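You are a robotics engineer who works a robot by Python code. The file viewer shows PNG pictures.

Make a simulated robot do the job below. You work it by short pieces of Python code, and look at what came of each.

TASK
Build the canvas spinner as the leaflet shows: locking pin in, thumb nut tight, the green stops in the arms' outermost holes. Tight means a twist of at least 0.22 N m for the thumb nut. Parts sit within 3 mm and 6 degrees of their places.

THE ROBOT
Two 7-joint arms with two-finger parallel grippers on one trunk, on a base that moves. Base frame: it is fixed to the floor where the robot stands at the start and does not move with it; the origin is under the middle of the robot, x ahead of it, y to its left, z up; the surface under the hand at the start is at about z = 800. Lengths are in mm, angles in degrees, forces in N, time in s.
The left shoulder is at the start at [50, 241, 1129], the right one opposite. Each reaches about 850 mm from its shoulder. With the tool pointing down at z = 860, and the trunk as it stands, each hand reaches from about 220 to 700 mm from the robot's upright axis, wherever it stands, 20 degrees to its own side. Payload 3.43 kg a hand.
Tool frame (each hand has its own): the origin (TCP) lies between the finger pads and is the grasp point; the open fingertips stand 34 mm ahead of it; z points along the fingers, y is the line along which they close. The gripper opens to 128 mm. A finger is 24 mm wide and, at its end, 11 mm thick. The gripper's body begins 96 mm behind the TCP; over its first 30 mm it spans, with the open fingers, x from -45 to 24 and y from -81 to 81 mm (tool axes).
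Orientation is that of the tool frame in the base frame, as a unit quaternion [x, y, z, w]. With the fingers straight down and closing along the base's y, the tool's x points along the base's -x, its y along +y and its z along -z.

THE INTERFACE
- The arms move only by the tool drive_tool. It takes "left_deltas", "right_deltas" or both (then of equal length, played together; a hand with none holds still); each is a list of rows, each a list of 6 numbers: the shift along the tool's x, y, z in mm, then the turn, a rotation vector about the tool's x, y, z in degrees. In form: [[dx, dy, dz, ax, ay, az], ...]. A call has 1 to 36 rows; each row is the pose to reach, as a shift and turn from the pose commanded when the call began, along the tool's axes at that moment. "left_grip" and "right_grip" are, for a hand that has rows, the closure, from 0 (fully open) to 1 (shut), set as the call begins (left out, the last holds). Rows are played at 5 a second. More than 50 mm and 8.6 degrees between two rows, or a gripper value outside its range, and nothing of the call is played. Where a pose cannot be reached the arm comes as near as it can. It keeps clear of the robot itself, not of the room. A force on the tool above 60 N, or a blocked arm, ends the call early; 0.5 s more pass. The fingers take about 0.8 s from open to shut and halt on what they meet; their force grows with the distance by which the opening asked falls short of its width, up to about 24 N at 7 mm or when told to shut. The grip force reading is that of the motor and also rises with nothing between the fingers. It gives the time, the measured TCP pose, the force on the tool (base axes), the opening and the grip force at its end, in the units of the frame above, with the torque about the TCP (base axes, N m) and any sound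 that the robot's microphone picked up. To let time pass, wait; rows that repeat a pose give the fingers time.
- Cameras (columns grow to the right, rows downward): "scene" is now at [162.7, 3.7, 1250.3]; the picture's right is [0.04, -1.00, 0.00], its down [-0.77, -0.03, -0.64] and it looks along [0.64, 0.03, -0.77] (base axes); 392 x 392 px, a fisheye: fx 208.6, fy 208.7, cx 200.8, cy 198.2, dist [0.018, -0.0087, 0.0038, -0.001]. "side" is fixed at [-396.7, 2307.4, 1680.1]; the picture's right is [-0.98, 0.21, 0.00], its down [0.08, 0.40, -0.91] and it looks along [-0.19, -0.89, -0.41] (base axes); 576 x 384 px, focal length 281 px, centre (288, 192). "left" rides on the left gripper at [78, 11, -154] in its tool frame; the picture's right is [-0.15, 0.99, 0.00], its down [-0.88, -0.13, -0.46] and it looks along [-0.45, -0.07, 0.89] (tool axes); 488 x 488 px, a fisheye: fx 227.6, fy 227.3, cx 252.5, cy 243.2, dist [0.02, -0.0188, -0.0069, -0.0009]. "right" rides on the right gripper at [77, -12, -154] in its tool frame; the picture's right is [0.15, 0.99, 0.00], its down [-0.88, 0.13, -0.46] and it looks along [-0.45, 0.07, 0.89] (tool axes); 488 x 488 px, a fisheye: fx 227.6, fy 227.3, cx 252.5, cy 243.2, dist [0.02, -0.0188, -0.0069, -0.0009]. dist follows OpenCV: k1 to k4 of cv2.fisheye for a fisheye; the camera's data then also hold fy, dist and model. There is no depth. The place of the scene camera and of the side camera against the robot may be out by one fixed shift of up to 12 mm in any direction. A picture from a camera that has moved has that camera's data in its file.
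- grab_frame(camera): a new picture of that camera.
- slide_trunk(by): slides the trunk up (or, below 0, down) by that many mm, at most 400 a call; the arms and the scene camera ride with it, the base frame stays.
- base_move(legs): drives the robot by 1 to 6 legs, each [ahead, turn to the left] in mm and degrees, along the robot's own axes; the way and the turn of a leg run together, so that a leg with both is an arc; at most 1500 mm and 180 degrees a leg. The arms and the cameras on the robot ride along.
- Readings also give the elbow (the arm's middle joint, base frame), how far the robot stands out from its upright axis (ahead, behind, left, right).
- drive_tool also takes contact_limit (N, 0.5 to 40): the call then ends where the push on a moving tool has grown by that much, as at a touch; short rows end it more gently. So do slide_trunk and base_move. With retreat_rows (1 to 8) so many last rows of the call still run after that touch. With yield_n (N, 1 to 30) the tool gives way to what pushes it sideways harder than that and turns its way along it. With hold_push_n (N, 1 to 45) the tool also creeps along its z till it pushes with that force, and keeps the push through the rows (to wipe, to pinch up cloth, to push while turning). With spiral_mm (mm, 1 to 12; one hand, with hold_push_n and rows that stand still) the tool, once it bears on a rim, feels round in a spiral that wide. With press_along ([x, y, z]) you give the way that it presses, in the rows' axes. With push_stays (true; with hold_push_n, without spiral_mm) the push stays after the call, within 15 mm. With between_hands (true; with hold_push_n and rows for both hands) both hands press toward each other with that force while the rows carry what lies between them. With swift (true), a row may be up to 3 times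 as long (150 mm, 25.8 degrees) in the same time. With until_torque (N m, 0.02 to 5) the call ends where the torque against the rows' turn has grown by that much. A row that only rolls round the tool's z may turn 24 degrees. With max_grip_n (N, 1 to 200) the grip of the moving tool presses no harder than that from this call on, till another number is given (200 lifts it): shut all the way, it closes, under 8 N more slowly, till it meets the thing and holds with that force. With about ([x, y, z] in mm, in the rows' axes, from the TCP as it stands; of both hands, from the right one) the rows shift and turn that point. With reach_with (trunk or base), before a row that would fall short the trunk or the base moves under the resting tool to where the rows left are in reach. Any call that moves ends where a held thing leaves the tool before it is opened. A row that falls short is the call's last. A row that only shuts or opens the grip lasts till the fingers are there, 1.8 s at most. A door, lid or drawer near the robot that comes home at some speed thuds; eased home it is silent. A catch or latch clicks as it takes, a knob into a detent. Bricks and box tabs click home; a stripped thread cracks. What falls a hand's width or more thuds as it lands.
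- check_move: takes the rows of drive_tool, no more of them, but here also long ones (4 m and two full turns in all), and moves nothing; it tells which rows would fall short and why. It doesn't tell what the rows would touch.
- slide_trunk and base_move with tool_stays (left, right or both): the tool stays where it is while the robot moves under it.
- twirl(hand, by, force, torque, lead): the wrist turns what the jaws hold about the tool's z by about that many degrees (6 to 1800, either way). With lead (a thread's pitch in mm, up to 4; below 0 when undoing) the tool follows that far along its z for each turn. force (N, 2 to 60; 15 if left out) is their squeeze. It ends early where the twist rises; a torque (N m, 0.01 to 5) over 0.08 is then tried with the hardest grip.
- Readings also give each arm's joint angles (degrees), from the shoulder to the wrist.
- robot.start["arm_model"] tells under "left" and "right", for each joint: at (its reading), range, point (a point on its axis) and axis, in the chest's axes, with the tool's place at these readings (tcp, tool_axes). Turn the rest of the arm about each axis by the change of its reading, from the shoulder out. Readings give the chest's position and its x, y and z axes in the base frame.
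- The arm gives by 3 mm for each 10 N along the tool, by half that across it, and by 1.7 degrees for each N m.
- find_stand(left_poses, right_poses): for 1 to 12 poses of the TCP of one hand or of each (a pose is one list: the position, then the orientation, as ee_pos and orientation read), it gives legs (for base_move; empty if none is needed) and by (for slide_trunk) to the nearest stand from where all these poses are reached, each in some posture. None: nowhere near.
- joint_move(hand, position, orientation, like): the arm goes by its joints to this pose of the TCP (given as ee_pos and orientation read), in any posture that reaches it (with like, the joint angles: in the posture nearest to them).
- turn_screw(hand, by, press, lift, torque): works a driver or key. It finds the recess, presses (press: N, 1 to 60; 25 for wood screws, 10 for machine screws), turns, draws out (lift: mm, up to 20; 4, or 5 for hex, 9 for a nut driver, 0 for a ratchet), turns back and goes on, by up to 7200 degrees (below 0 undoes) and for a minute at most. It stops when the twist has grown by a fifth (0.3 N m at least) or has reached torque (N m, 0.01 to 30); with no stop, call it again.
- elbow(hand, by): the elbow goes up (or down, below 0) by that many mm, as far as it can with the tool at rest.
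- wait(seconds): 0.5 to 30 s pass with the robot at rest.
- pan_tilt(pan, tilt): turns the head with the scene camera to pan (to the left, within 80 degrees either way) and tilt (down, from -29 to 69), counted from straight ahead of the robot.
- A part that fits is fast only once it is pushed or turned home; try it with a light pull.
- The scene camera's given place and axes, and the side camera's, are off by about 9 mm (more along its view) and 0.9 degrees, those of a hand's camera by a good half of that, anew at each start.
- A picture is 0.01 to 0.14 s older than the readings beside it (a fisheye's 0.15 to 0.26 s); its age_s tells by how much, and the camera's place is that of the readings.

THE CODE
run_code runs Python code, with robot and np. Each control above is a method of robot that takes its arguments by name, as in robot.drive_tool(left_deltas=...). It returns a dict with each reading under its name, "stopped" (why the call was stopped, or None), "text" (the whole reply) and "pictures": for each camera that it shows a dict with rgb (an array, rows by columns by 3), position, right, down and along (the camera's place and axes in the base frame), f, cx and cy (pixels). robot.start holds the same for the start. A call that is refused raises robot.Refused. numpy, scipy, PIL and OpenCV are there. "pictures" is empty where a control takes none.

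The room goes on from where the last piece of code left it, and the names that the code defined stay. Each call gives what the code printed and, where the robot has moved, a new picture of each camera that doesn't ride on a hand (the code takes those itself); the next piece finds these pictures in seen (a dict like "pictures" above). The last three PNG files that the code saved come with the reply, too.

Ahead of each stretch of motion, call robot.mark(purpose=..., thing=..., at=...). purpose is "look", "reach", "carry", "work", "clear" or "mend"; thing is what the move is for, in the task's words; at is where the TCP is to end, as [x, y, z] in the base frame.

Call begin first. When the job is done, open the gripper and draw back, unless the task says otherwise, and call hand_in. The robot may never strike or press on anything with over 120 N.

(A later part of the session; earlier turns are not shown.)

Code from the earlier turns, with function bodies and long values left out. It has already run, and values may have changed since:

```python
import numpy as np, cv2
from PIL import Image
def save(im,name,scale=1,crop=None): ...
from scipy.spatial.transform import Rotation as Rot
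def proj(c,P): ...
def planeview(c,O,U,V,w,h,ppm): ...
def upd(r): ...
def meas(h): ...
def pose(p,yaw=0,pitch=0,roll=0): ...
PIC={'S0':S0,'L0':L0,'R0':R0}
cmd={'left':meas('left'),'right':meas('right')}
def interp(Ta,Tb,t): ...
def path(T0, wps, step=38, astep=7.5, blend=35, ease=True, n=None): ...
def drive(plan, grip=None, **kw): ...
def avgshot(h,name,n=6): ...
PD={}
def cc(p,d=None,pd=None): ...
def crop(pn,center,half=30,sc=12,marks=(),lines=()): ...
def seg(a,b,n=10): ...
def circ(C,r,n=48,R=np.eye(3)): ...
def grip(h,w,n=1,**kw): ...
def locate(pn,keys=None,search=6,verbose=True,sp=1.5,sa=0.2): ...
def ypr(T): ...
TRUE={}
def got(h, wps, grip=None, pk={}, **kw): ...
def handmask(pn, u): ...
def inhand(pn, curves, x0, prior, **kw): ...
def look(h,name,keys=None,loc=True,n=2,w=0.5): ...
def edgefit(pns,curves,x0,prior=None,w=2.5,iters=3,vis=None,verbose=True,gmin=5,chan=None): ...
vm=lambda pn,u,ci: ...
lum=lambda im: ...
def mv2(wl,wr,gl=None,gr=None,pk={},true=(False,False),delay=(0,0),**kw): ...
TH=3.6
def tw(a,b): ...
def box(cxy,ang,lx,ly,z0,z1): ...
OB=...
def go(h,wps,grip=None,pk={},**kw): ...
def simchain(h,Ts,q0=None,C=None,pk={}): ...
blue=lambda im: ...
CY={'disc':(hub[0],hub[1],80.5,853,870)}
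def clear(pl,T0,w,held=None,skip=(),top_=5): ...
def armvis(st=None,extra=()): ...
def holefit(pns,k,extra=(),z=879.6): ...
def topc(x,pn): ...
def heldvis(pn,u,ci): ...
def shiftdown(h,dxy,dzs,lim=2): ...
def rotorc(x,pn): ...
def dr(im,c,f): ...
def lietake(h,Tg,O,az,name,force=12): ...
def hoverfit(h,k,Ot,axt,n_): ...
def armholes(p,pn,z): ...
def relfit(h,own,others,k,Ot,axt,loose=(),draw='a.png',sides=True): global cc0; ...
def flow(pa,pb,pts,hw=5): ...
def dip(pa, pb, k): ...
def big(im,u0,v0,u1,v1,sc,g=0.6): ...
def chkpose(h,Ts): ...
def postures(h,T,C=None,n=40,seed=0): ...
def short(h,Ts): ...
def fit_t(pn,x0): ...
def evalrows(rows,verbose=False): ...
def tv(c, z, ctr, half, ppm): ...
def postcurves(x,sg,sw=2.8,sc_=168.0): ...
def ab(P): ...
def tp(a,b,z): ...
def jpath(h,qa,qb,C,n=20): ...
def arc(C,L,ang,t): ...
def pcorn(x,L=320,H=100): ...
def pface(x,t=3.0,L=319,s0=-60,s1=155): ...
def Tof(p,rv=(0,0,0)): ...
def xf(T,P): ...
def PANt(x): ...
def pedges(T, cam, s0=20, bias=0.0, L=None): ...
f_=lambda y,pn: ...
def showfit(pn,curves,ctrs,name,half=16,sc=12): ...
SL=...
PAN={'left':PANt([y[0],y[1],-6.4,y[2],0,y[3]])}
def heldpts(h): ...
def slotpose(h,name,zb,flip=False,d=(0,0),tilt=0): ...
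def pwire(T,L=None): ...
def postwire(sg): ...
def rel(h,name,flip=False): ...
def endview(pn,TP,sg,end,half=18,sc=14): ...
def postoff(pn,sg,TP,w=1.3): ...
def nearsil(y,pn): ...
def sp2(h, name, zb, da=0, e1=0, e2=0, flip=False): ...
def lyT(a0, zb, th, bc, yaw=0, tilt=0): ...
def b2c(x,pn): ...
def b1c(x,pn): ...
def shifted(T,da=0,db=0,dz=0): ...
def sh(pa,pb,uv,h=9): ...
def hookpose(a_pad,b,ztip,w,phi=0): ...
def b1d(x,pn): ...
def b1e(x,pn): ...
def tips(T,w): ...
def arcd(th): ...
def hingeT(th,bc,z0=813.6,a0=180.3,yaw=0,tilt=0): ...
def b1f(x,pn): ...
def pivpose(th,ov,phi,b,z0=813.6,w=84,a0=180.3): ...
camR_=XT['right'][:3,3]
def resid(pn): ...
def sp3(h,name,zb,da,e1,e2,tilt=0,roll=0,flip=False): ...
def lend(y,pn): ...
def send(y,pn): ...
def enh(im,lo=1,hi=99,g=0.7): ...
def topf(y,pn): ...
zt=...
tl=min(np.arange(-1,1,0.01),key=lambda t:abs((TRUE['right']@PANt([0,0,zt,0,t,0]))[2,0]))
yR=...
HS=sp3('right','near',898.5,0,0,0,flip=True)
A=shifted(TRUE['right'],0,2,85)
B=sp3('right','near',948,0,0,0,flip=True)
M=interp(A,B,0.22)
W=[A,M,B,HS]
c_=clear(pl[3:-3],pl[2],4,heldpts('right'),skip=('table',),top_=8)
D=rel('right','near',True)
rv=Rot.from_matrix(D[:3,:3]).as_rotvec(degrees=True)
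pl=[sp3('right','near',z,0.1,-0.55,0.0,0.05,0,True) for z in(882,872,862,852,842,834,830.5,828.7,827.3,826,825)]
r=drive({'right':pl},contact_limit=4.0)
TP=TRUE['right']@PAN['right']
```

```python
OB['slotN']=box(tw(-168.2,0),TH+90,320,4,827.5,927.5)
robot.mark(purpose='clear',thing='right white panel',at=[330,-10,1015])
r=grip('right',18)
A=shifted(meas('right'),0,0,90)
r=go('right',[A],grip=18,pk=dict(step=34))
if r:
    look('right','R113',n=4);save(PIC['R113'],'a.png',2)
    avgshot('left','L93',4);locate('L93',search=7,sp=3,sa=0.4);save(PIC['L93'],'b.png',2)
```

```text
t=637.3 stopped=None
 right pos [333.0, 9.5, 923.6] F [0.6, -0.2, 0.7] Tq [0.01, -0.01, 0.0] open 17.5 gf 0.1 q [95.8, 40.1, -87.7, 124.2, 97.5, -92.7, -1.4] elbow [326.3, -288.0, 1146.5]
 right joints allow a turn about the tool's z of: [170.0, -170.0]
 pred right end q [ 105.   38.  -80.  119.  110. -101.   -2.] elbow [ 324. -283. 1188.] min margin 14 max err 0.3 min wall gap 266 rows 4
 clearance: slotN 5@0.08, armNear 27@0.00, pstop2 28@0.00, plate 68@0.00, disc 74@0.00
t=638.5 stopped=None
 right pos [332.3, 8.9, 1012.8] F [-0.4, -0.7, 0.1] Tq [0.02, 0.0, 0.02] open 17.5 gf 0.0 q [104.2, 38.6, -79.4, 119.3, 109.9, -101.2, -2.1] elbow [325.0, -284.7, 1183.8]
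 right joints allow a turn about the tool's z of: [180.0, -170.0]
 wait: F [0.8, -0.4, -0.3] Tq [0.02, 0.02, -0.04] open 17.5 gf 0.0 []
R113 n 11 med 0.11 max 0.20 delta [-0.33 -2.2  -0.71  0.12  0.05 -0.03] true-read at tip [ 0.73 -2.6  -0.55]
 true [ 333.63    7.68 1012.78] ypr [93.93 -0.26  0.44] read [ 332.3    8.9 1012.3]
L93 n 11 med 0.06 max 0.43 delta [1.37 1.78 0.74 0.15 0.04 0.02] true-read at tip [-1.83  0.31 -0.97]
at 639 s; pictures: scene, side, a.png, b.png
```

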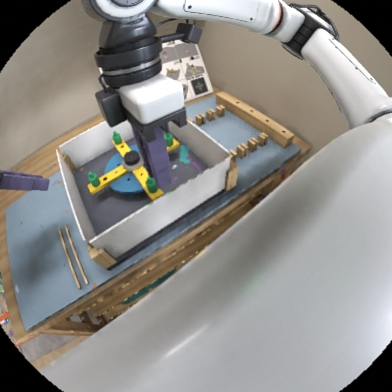

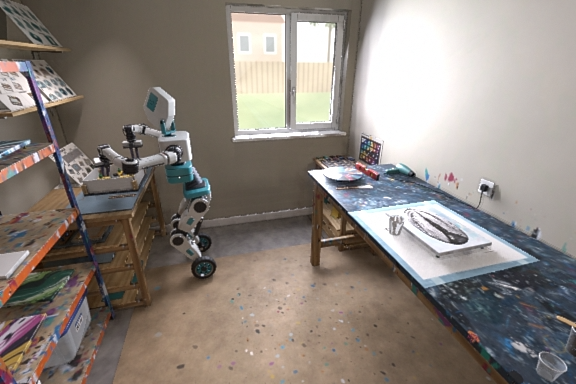

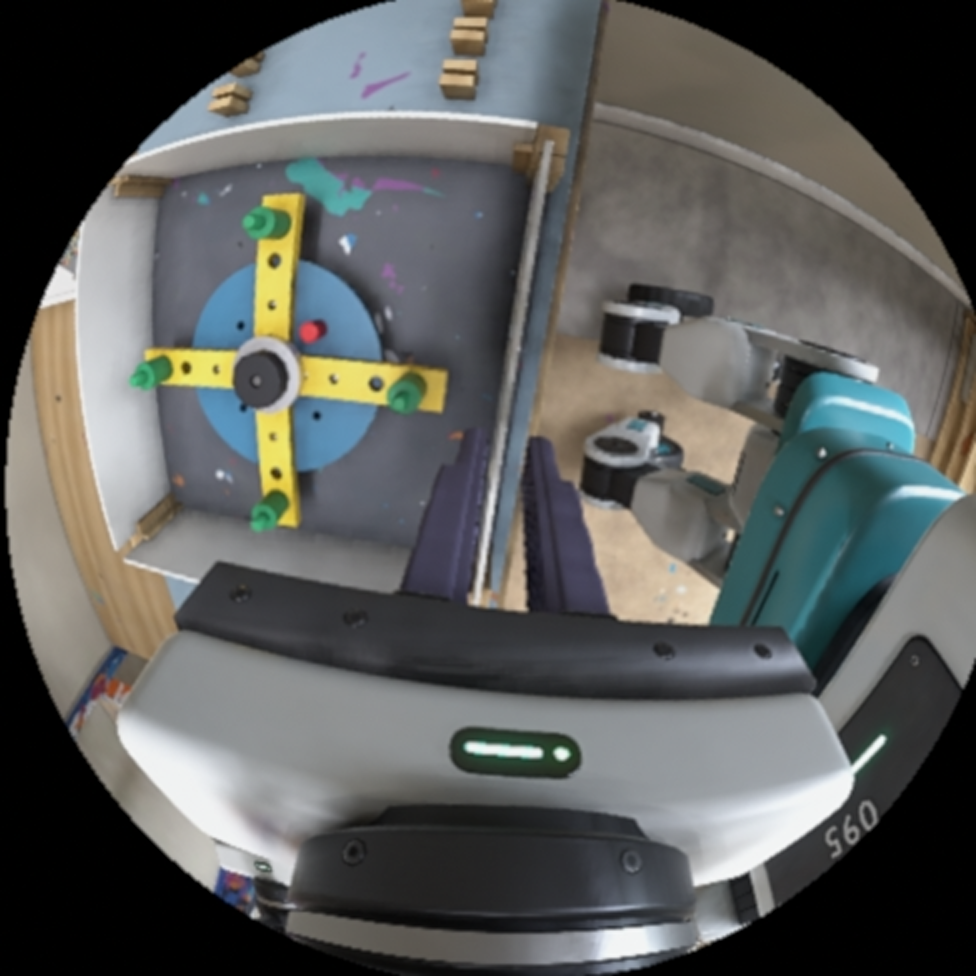

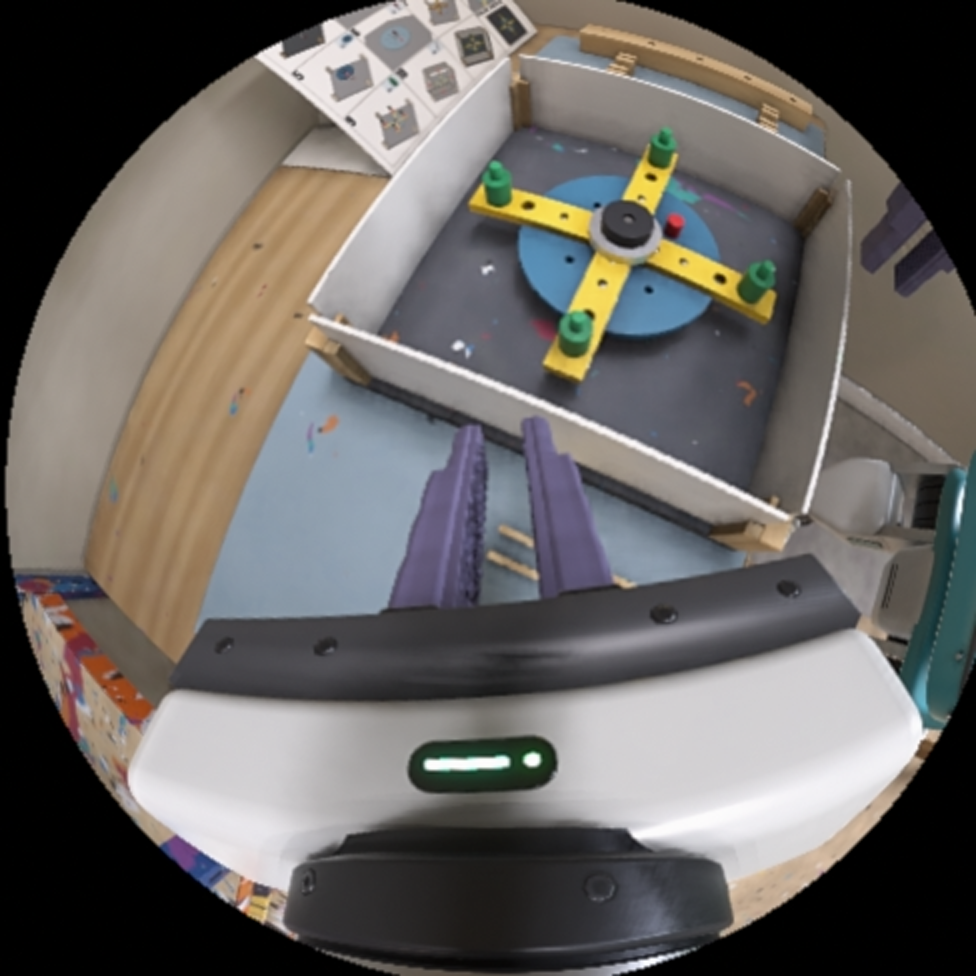

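```python
WL=[pose((400,370,1035),125,-35)];WR=[pose((330,-270,1030),65)]
for h,W in(('left',WL),('right',WR)): clear(path(meas(h),W),meas(h),128)
robot.mark(purpose='clear',thing='canvas spinner',at=[330,-270,1030])
r=mv2(WL,WR,gl=128,gr=128)
if r:
    rr=robot.wait(seconds=1.0);upd(rr);print([l for l in rr['text'].split('\n') if 'heard' in l or 'sound' in l])
    avgshot('left','L94',4);locate('L94',search=7,sp=3,sa=0.4);avgshot('right','R114',4);locate('R114',search=6,sp=3,sa=0.4);avgshot('scene','S45',6);PD['S45']=PD['S43'].copy();locate('S45',search=7,sp=3,sa=0.5)
    save(PIC['S45'],'s.png',4,(30,30,310,290));save(PIC['L94'],'a.png',2)
```

```text
clearance: slotL 36@0.00, pstop1 91@0.00, slotN 99@0.09, post-1+1 101@0.09, armLeft 111@0.00
 clearance: pstop2 56@0.00, slotR 57@0.47, slotN 73@0.47, post-1-1 96@0.42, armNear 96@0.00
 pred left end q [ 93.  68. -73. 110. -70.  75. -19.] elbow [  80.  631. 1132.] min margin 34 max err 0.2 min wall gap 1138 rows 9
 pred right end q [ 161.   87. -132.  121.  108. -113.  -21.] elbow [ 123. -445. 1144.] min margin 2 max err 4.1 min wall gap 123 rows 9
 min TCP distance 295
NOT MOVED every row is in reach
at 639 s; pictures: scene, side
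```

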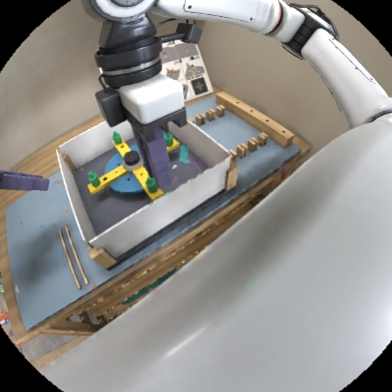

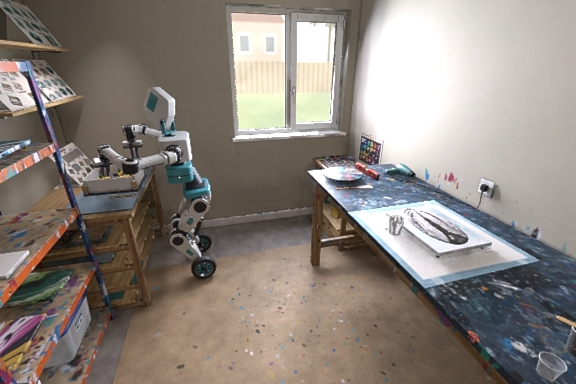

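```python
WR=[pose((370,-275,1008),65)]
clear(path(meas('right'),WR),meas('right'),128)
robot.mark(purpose='clear',thing='canvas spinner',at=[370,-275,1008])
r=mv2(WL,WR,gl=128,gr=128)
if r:
    rr=robot.wait(seconds=1.0);upd(rr);print([l for l in rr['text'].split('\n') if 'heard' in l or 'sound' in l])
    avgshot('left','L94',4);locate('L94',search=7,sp=3,sa=0.4);avgshot('right','R114',4);locate('R114',search=6,sp=3,sa=0.4);avgshot('scene','S45',6);PD['S45']=PD['S43'].copy();locate('S45',search=7,sp=3,sa=0.5)
    save(PIC['S45'],'s.png',4,(30,30,310,290));save(PIC['L94'],'a.png',2)
```

```text
clearance: slotR 46@0.56, pstop2 56@0.04, slotN 63@0.69, post-1-1 85@0.78, pstop3 94@0.38
 pred left end q [ 93.  68. -73. 110. -70.  75. -19.] elbow [  80.  631. 1132.] min margin 34 max err 0.2 min wall gap 1138 rows 9
 pred right end q [ 103.   85.  -79.  115.  102. -111.  -25.] elbow [ 145. -440. 1133.] min margin 4 max err 0.0 min wall gap 126 rows 9
 min TCP distance 294
t=641.2 stopped=None
 left pos [399.2, 369.0, 1034.1] F [0.7, -0.6, 0.0] Tq [0.02, -0.02, 0.0] open 127.7 gf 0.0 q [92.1, 67.8, -71.6, 110.5, -70.9, 75.5, -18.3] elbow [80.7, 626.5, 1128.0]
 right pos [369.3, -278.1, 1008.1] F [0.0, 0.5, -0.9] Tq [0.01, 0.01, 0.01] open 127.8 gf 0.1 q [100.5, 85.0, -76.1, 114.5, 101.5, -111.5, -24.8] elbow [143.4, -439.5, 1127.8]
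 left joints allow a turn about the tool's z of: [150.0, -190.0]
 right joints allow a turn about the tool's z of: [190.0, -140.0]
[]
L94 n 6 med 0.15 max 0.19 delta [0.93 0.79 2.31 0.04 0.09 0.01] true-read at tip [-1.07 -0.2  -2.46]
R114 n 3 med 0.04 max 0.04 delta [ 0.16 -0.55 -0.46  0.09 -0.02 -0.04] true-read at tip [-0.35 -0.96  0.03]
S45 n 2 med 0.07 max 0.07 delta [-0.06  0.77  0.12 -0.24 -0.    0.03] true-read at tip [-1.85  1.32 -2.15]
at 642 s; pictures: scene, side, s.png, a.png
```

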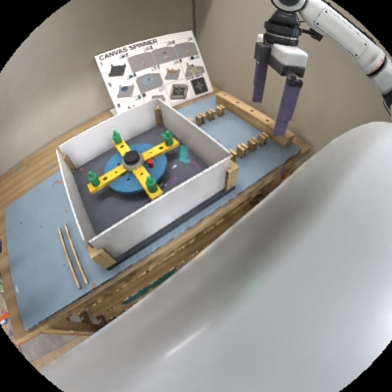

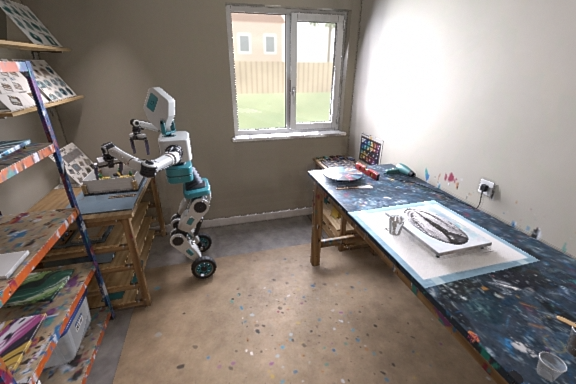

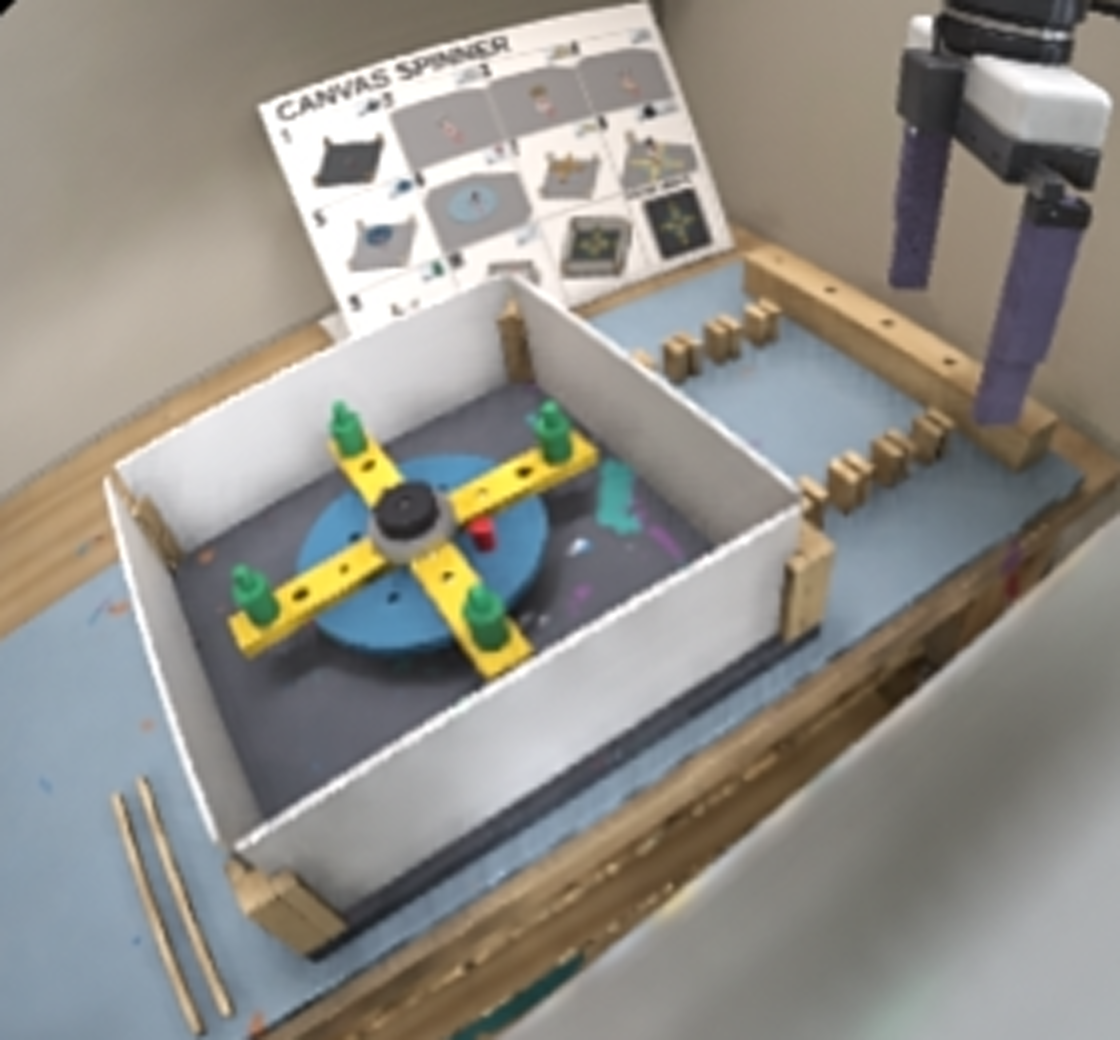

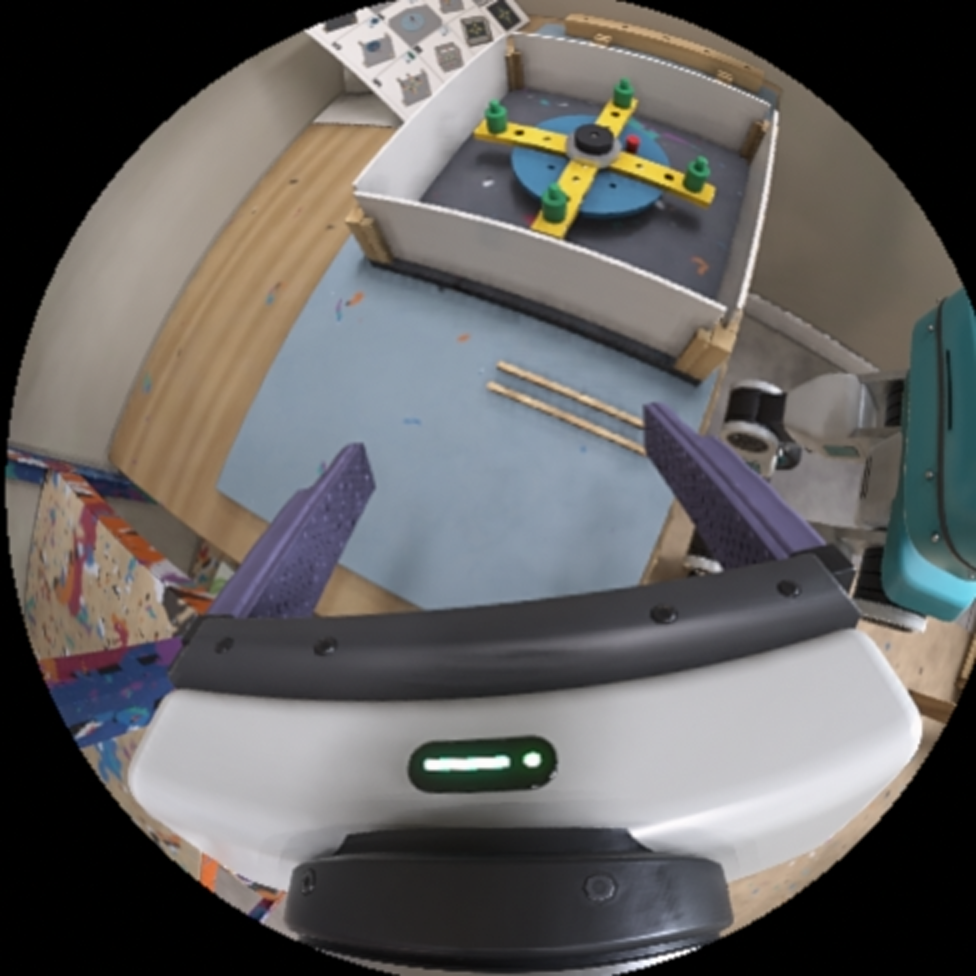

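```python
for nm,pns in(('left',['L94','R113']),('right',['L93','R113','R114']),('far',['L93','R113']),('near',['L93','L94','R113','S45'])):
    def te(y,pn):
        T=SL[nm]@Tof([0,y[0],y[1]],(0,y[2],0));s=np.sign((np.linalg.inv(T)@np.r_[cc(pn)['position'],1])[1])
        return [xf(T,seg([-140,-2*s,100],[140,-2*s,100],60)),xf(T,seg([-140,2*s,100],[140,2*s,100],60))]
    y=edgefit(pns,te,[0,0,0],np.array([0.7,3,1]),w=1.2,vis=vm,chan=lum,verbose=False);print(nm,'sideways %.1f  height %.1f  tilt %.2f deg'%tuple(y))
def stopw(pn):
    o=[]
    for k in range(4):
        x,y=CY['pstop%d'%k][:2];o+=[circ([x,y,880],10.5,24),circ([x,y,906],10.5,24),circ([x,y,920],4.8,16)]
    o+=[circ([473,-15.7,889],7.2,20),circ([503,18.8,905],20.5,30)]
    for n_ in SL: o+=pwire(SL[n_])[:1]
    return o
a=crop('L93',(292,140),140,3,lines=[(proj(cc('L93'),Q),(255,0,0)) for Q in stopw(0)])
b=crop('R113',(150,180),140,3,lines=[(proj(cc('R113'),Q),(255,0,0)) for Q in stopw(0)])
Image.fromarray(np.hstack([a,b])).save('a.png')
Lf=OB['leaflet'][0];U,V=Lf[:3,0],Lf[:3,1]
ims=[planeview(cc(pn),Lf[:3,3]+np.array([0,0,0])+u0*U+35*V,U,V,125,125,4) for pn,u0 in(('R99',-215),('R95',-110),('R95',-10),('R82',95))]
Image.fromarray(np.hstack(ims)).save('b.png')
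```

```text
left sideways 1.3  height 1.0  tilt 0.36 deg
right sideways 1.1  height 1.6  tilt -0.01 deg
far sideways 4.0  height 3.0  tilt -0.35 deg
near sideways 0.3  height 1.9  tilt 0.63 deg
at 642 s; pictures: a.png, b.png
```

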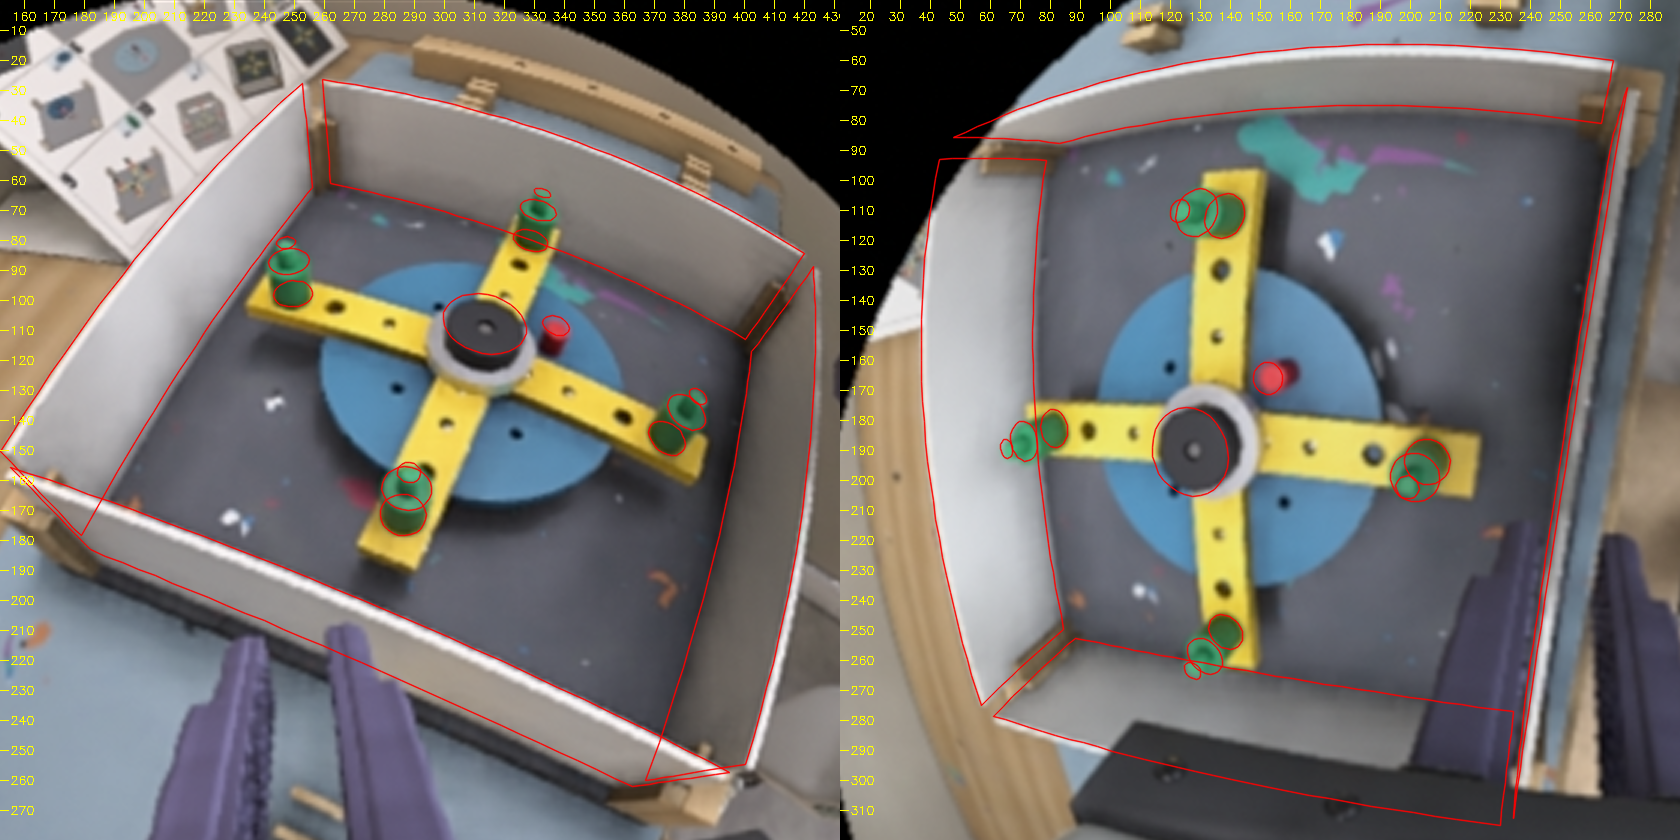

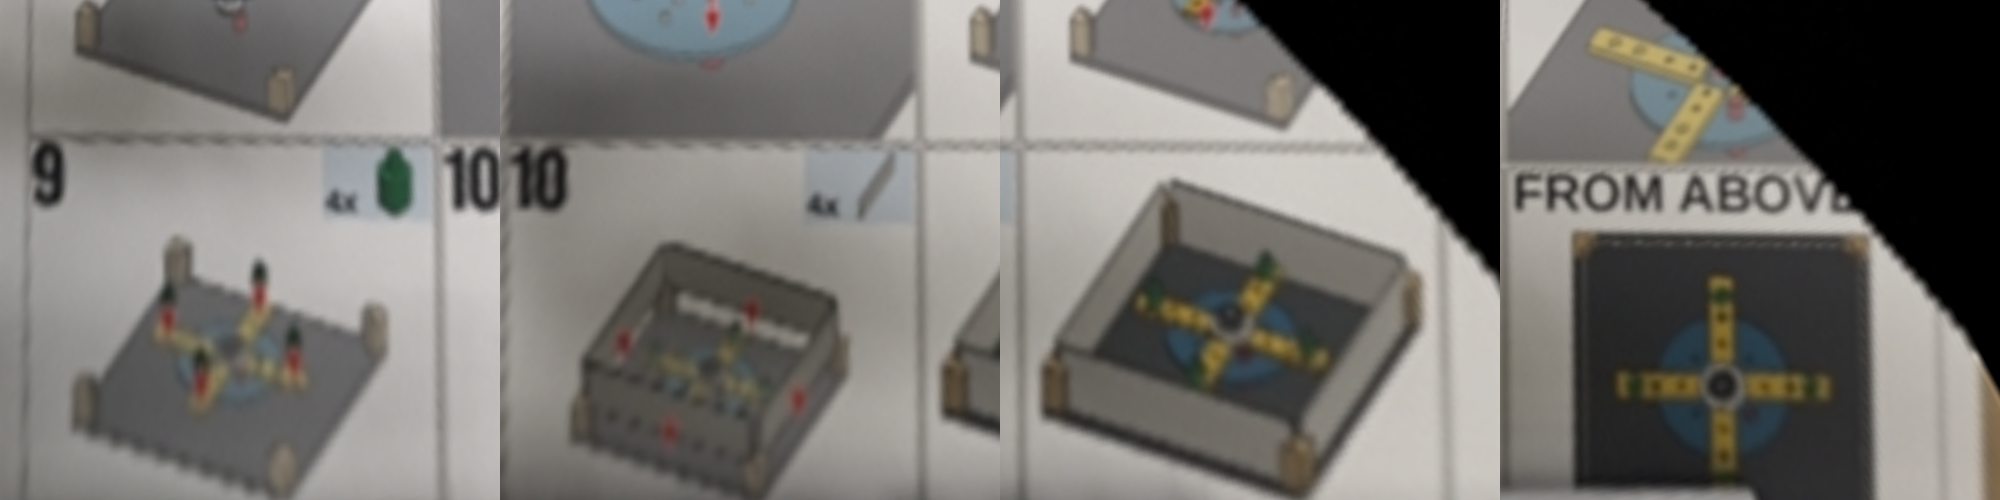

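```python
for nm in SL:
    out=[]
    for pn in('L93','L94','R113','R110','R112','S45'):
        cp=np.linalg.inv(SL[nm])@np.r_[cc(pn)['position'],1];s=np.sign(cp[1])
        if abs(cp[1])<150 or (nm=='near' and pn in('R110','R112')): continue
        try:
            v=[]
            for x0,x1 in((-140,-20),(20,140)):
                f=lambda y,pn:[xf(SL[nm],seg([x0,-2*s,100+y[0]],[x1,-2*s,100+y[0]],40))]
                u=proj(cc(pn),f([0],pn)[0])
                if handmask(pn,u).mean()<0.5: v.append(np.nan);continue
                v.append(edgefit([pn],f,[0],np.array([5.]),w=1.2,vis=vm,chan=lum,verbose=False)[0])
            out.append('%s %.1f/%.1f'%(pn,*v))
        except Exception as e: pass
    print(nm,'top edge above its place (two halves):',out)
ims=[]
for pn,nm in(('R113','far'),('L93','far'),('L93','right'),('S45','near'),('L94','left')):
    c=cc(pn);s=np.sign((np.linalg.inv(SL[nm])@np.r_[c['position'],1])[1]);T=SL[nm]
    im=planeview(c,xf(T,[[-170,2*s,115]])[0],T[:3,0],[0,0,-1],340,130,2.2).copy()
    for z in(0,100): cv2.line(im,(0,int((115-z)*2.2)),(30,int((115-z)*2.2)),(255,0,0),1);cv2.line(im,(300,int((115-z)*2.2)),(330,int((115-z)*2.2)),(255,0,0),1);cv2.line(im,(560,int((115-z)*2.2)),(590,int((115-z)*2.2)),(255,0,0),1)
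    cv2.putText(im,pn+' '+nm,(5,18),0,0.6,(255,0,255),2);ims.append(im)
ims.append(np.zeros_like(ims[0]))
Image.fromarray(np.vstack([np.hstack(ims[i:i+2]) for i in(0,2,4)])).save('a.png')
```

```text
left top edge above its place (two halves): ['L94 -0.2/-0.4', 'R113 nan/nan', 'R110 nan/nan', 'R112 nan/nan']
right top edge above its place (two halves): ['L93 0.9/0.6', 'L94 1.7/1.6', 'S45 0.2/-0.1']
far top edge above its place (two halves): ['L93 -7.1/-1.2', 'L94 1.5/-0.3', 'R113 nan/0.2', 'R110 nan/0.7', 'R112 nan/nan', 'S45 -6.6/-1.9']
near top edge above its place (two halves): ['S45 2.3/1.6']
at 642 s; pictures: a.png
```

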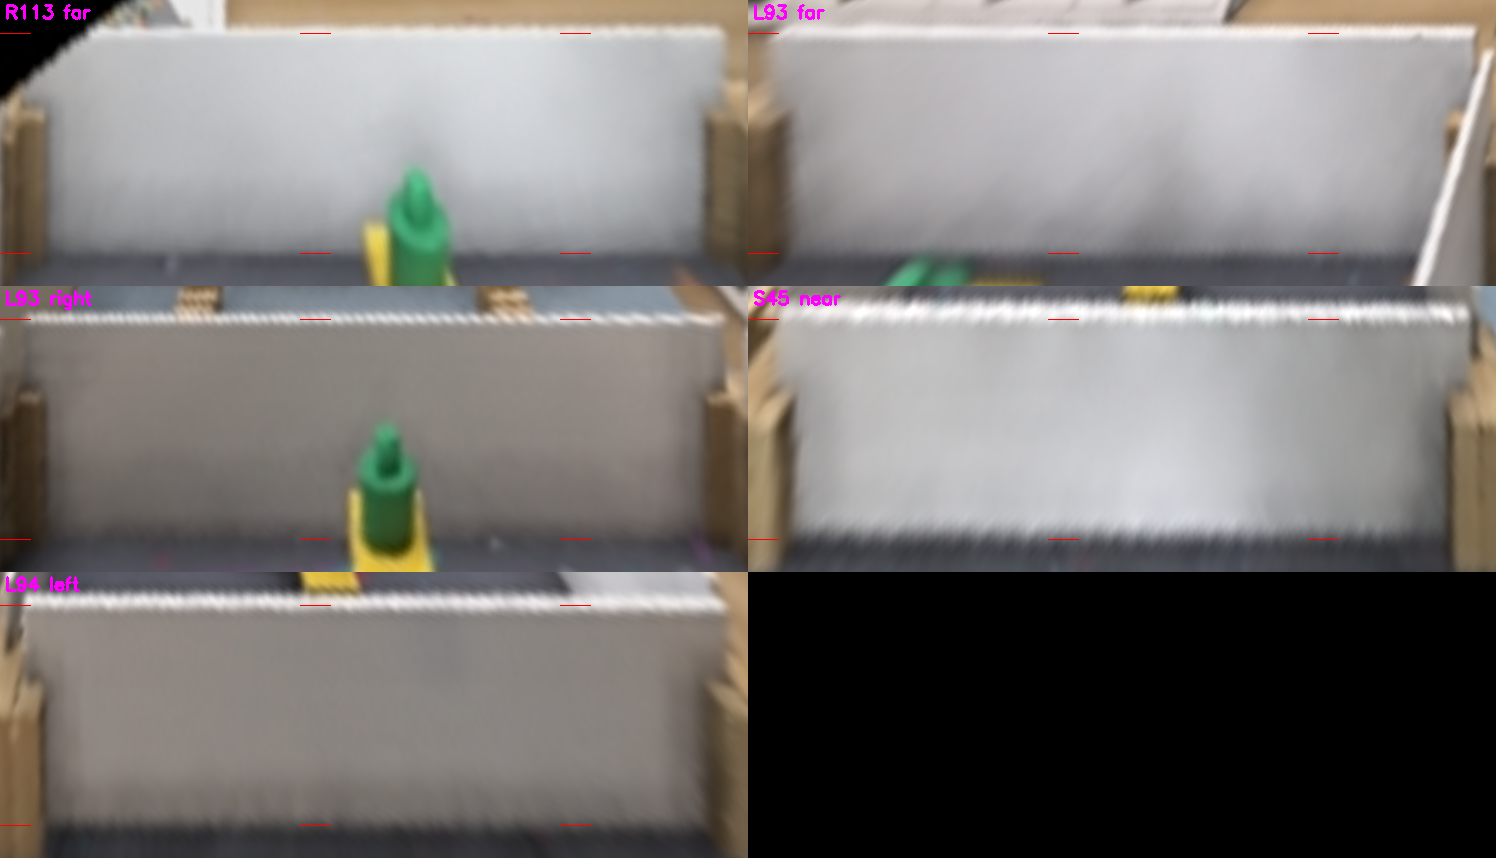

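Request:
hand_in()

```text
Handed in.
```

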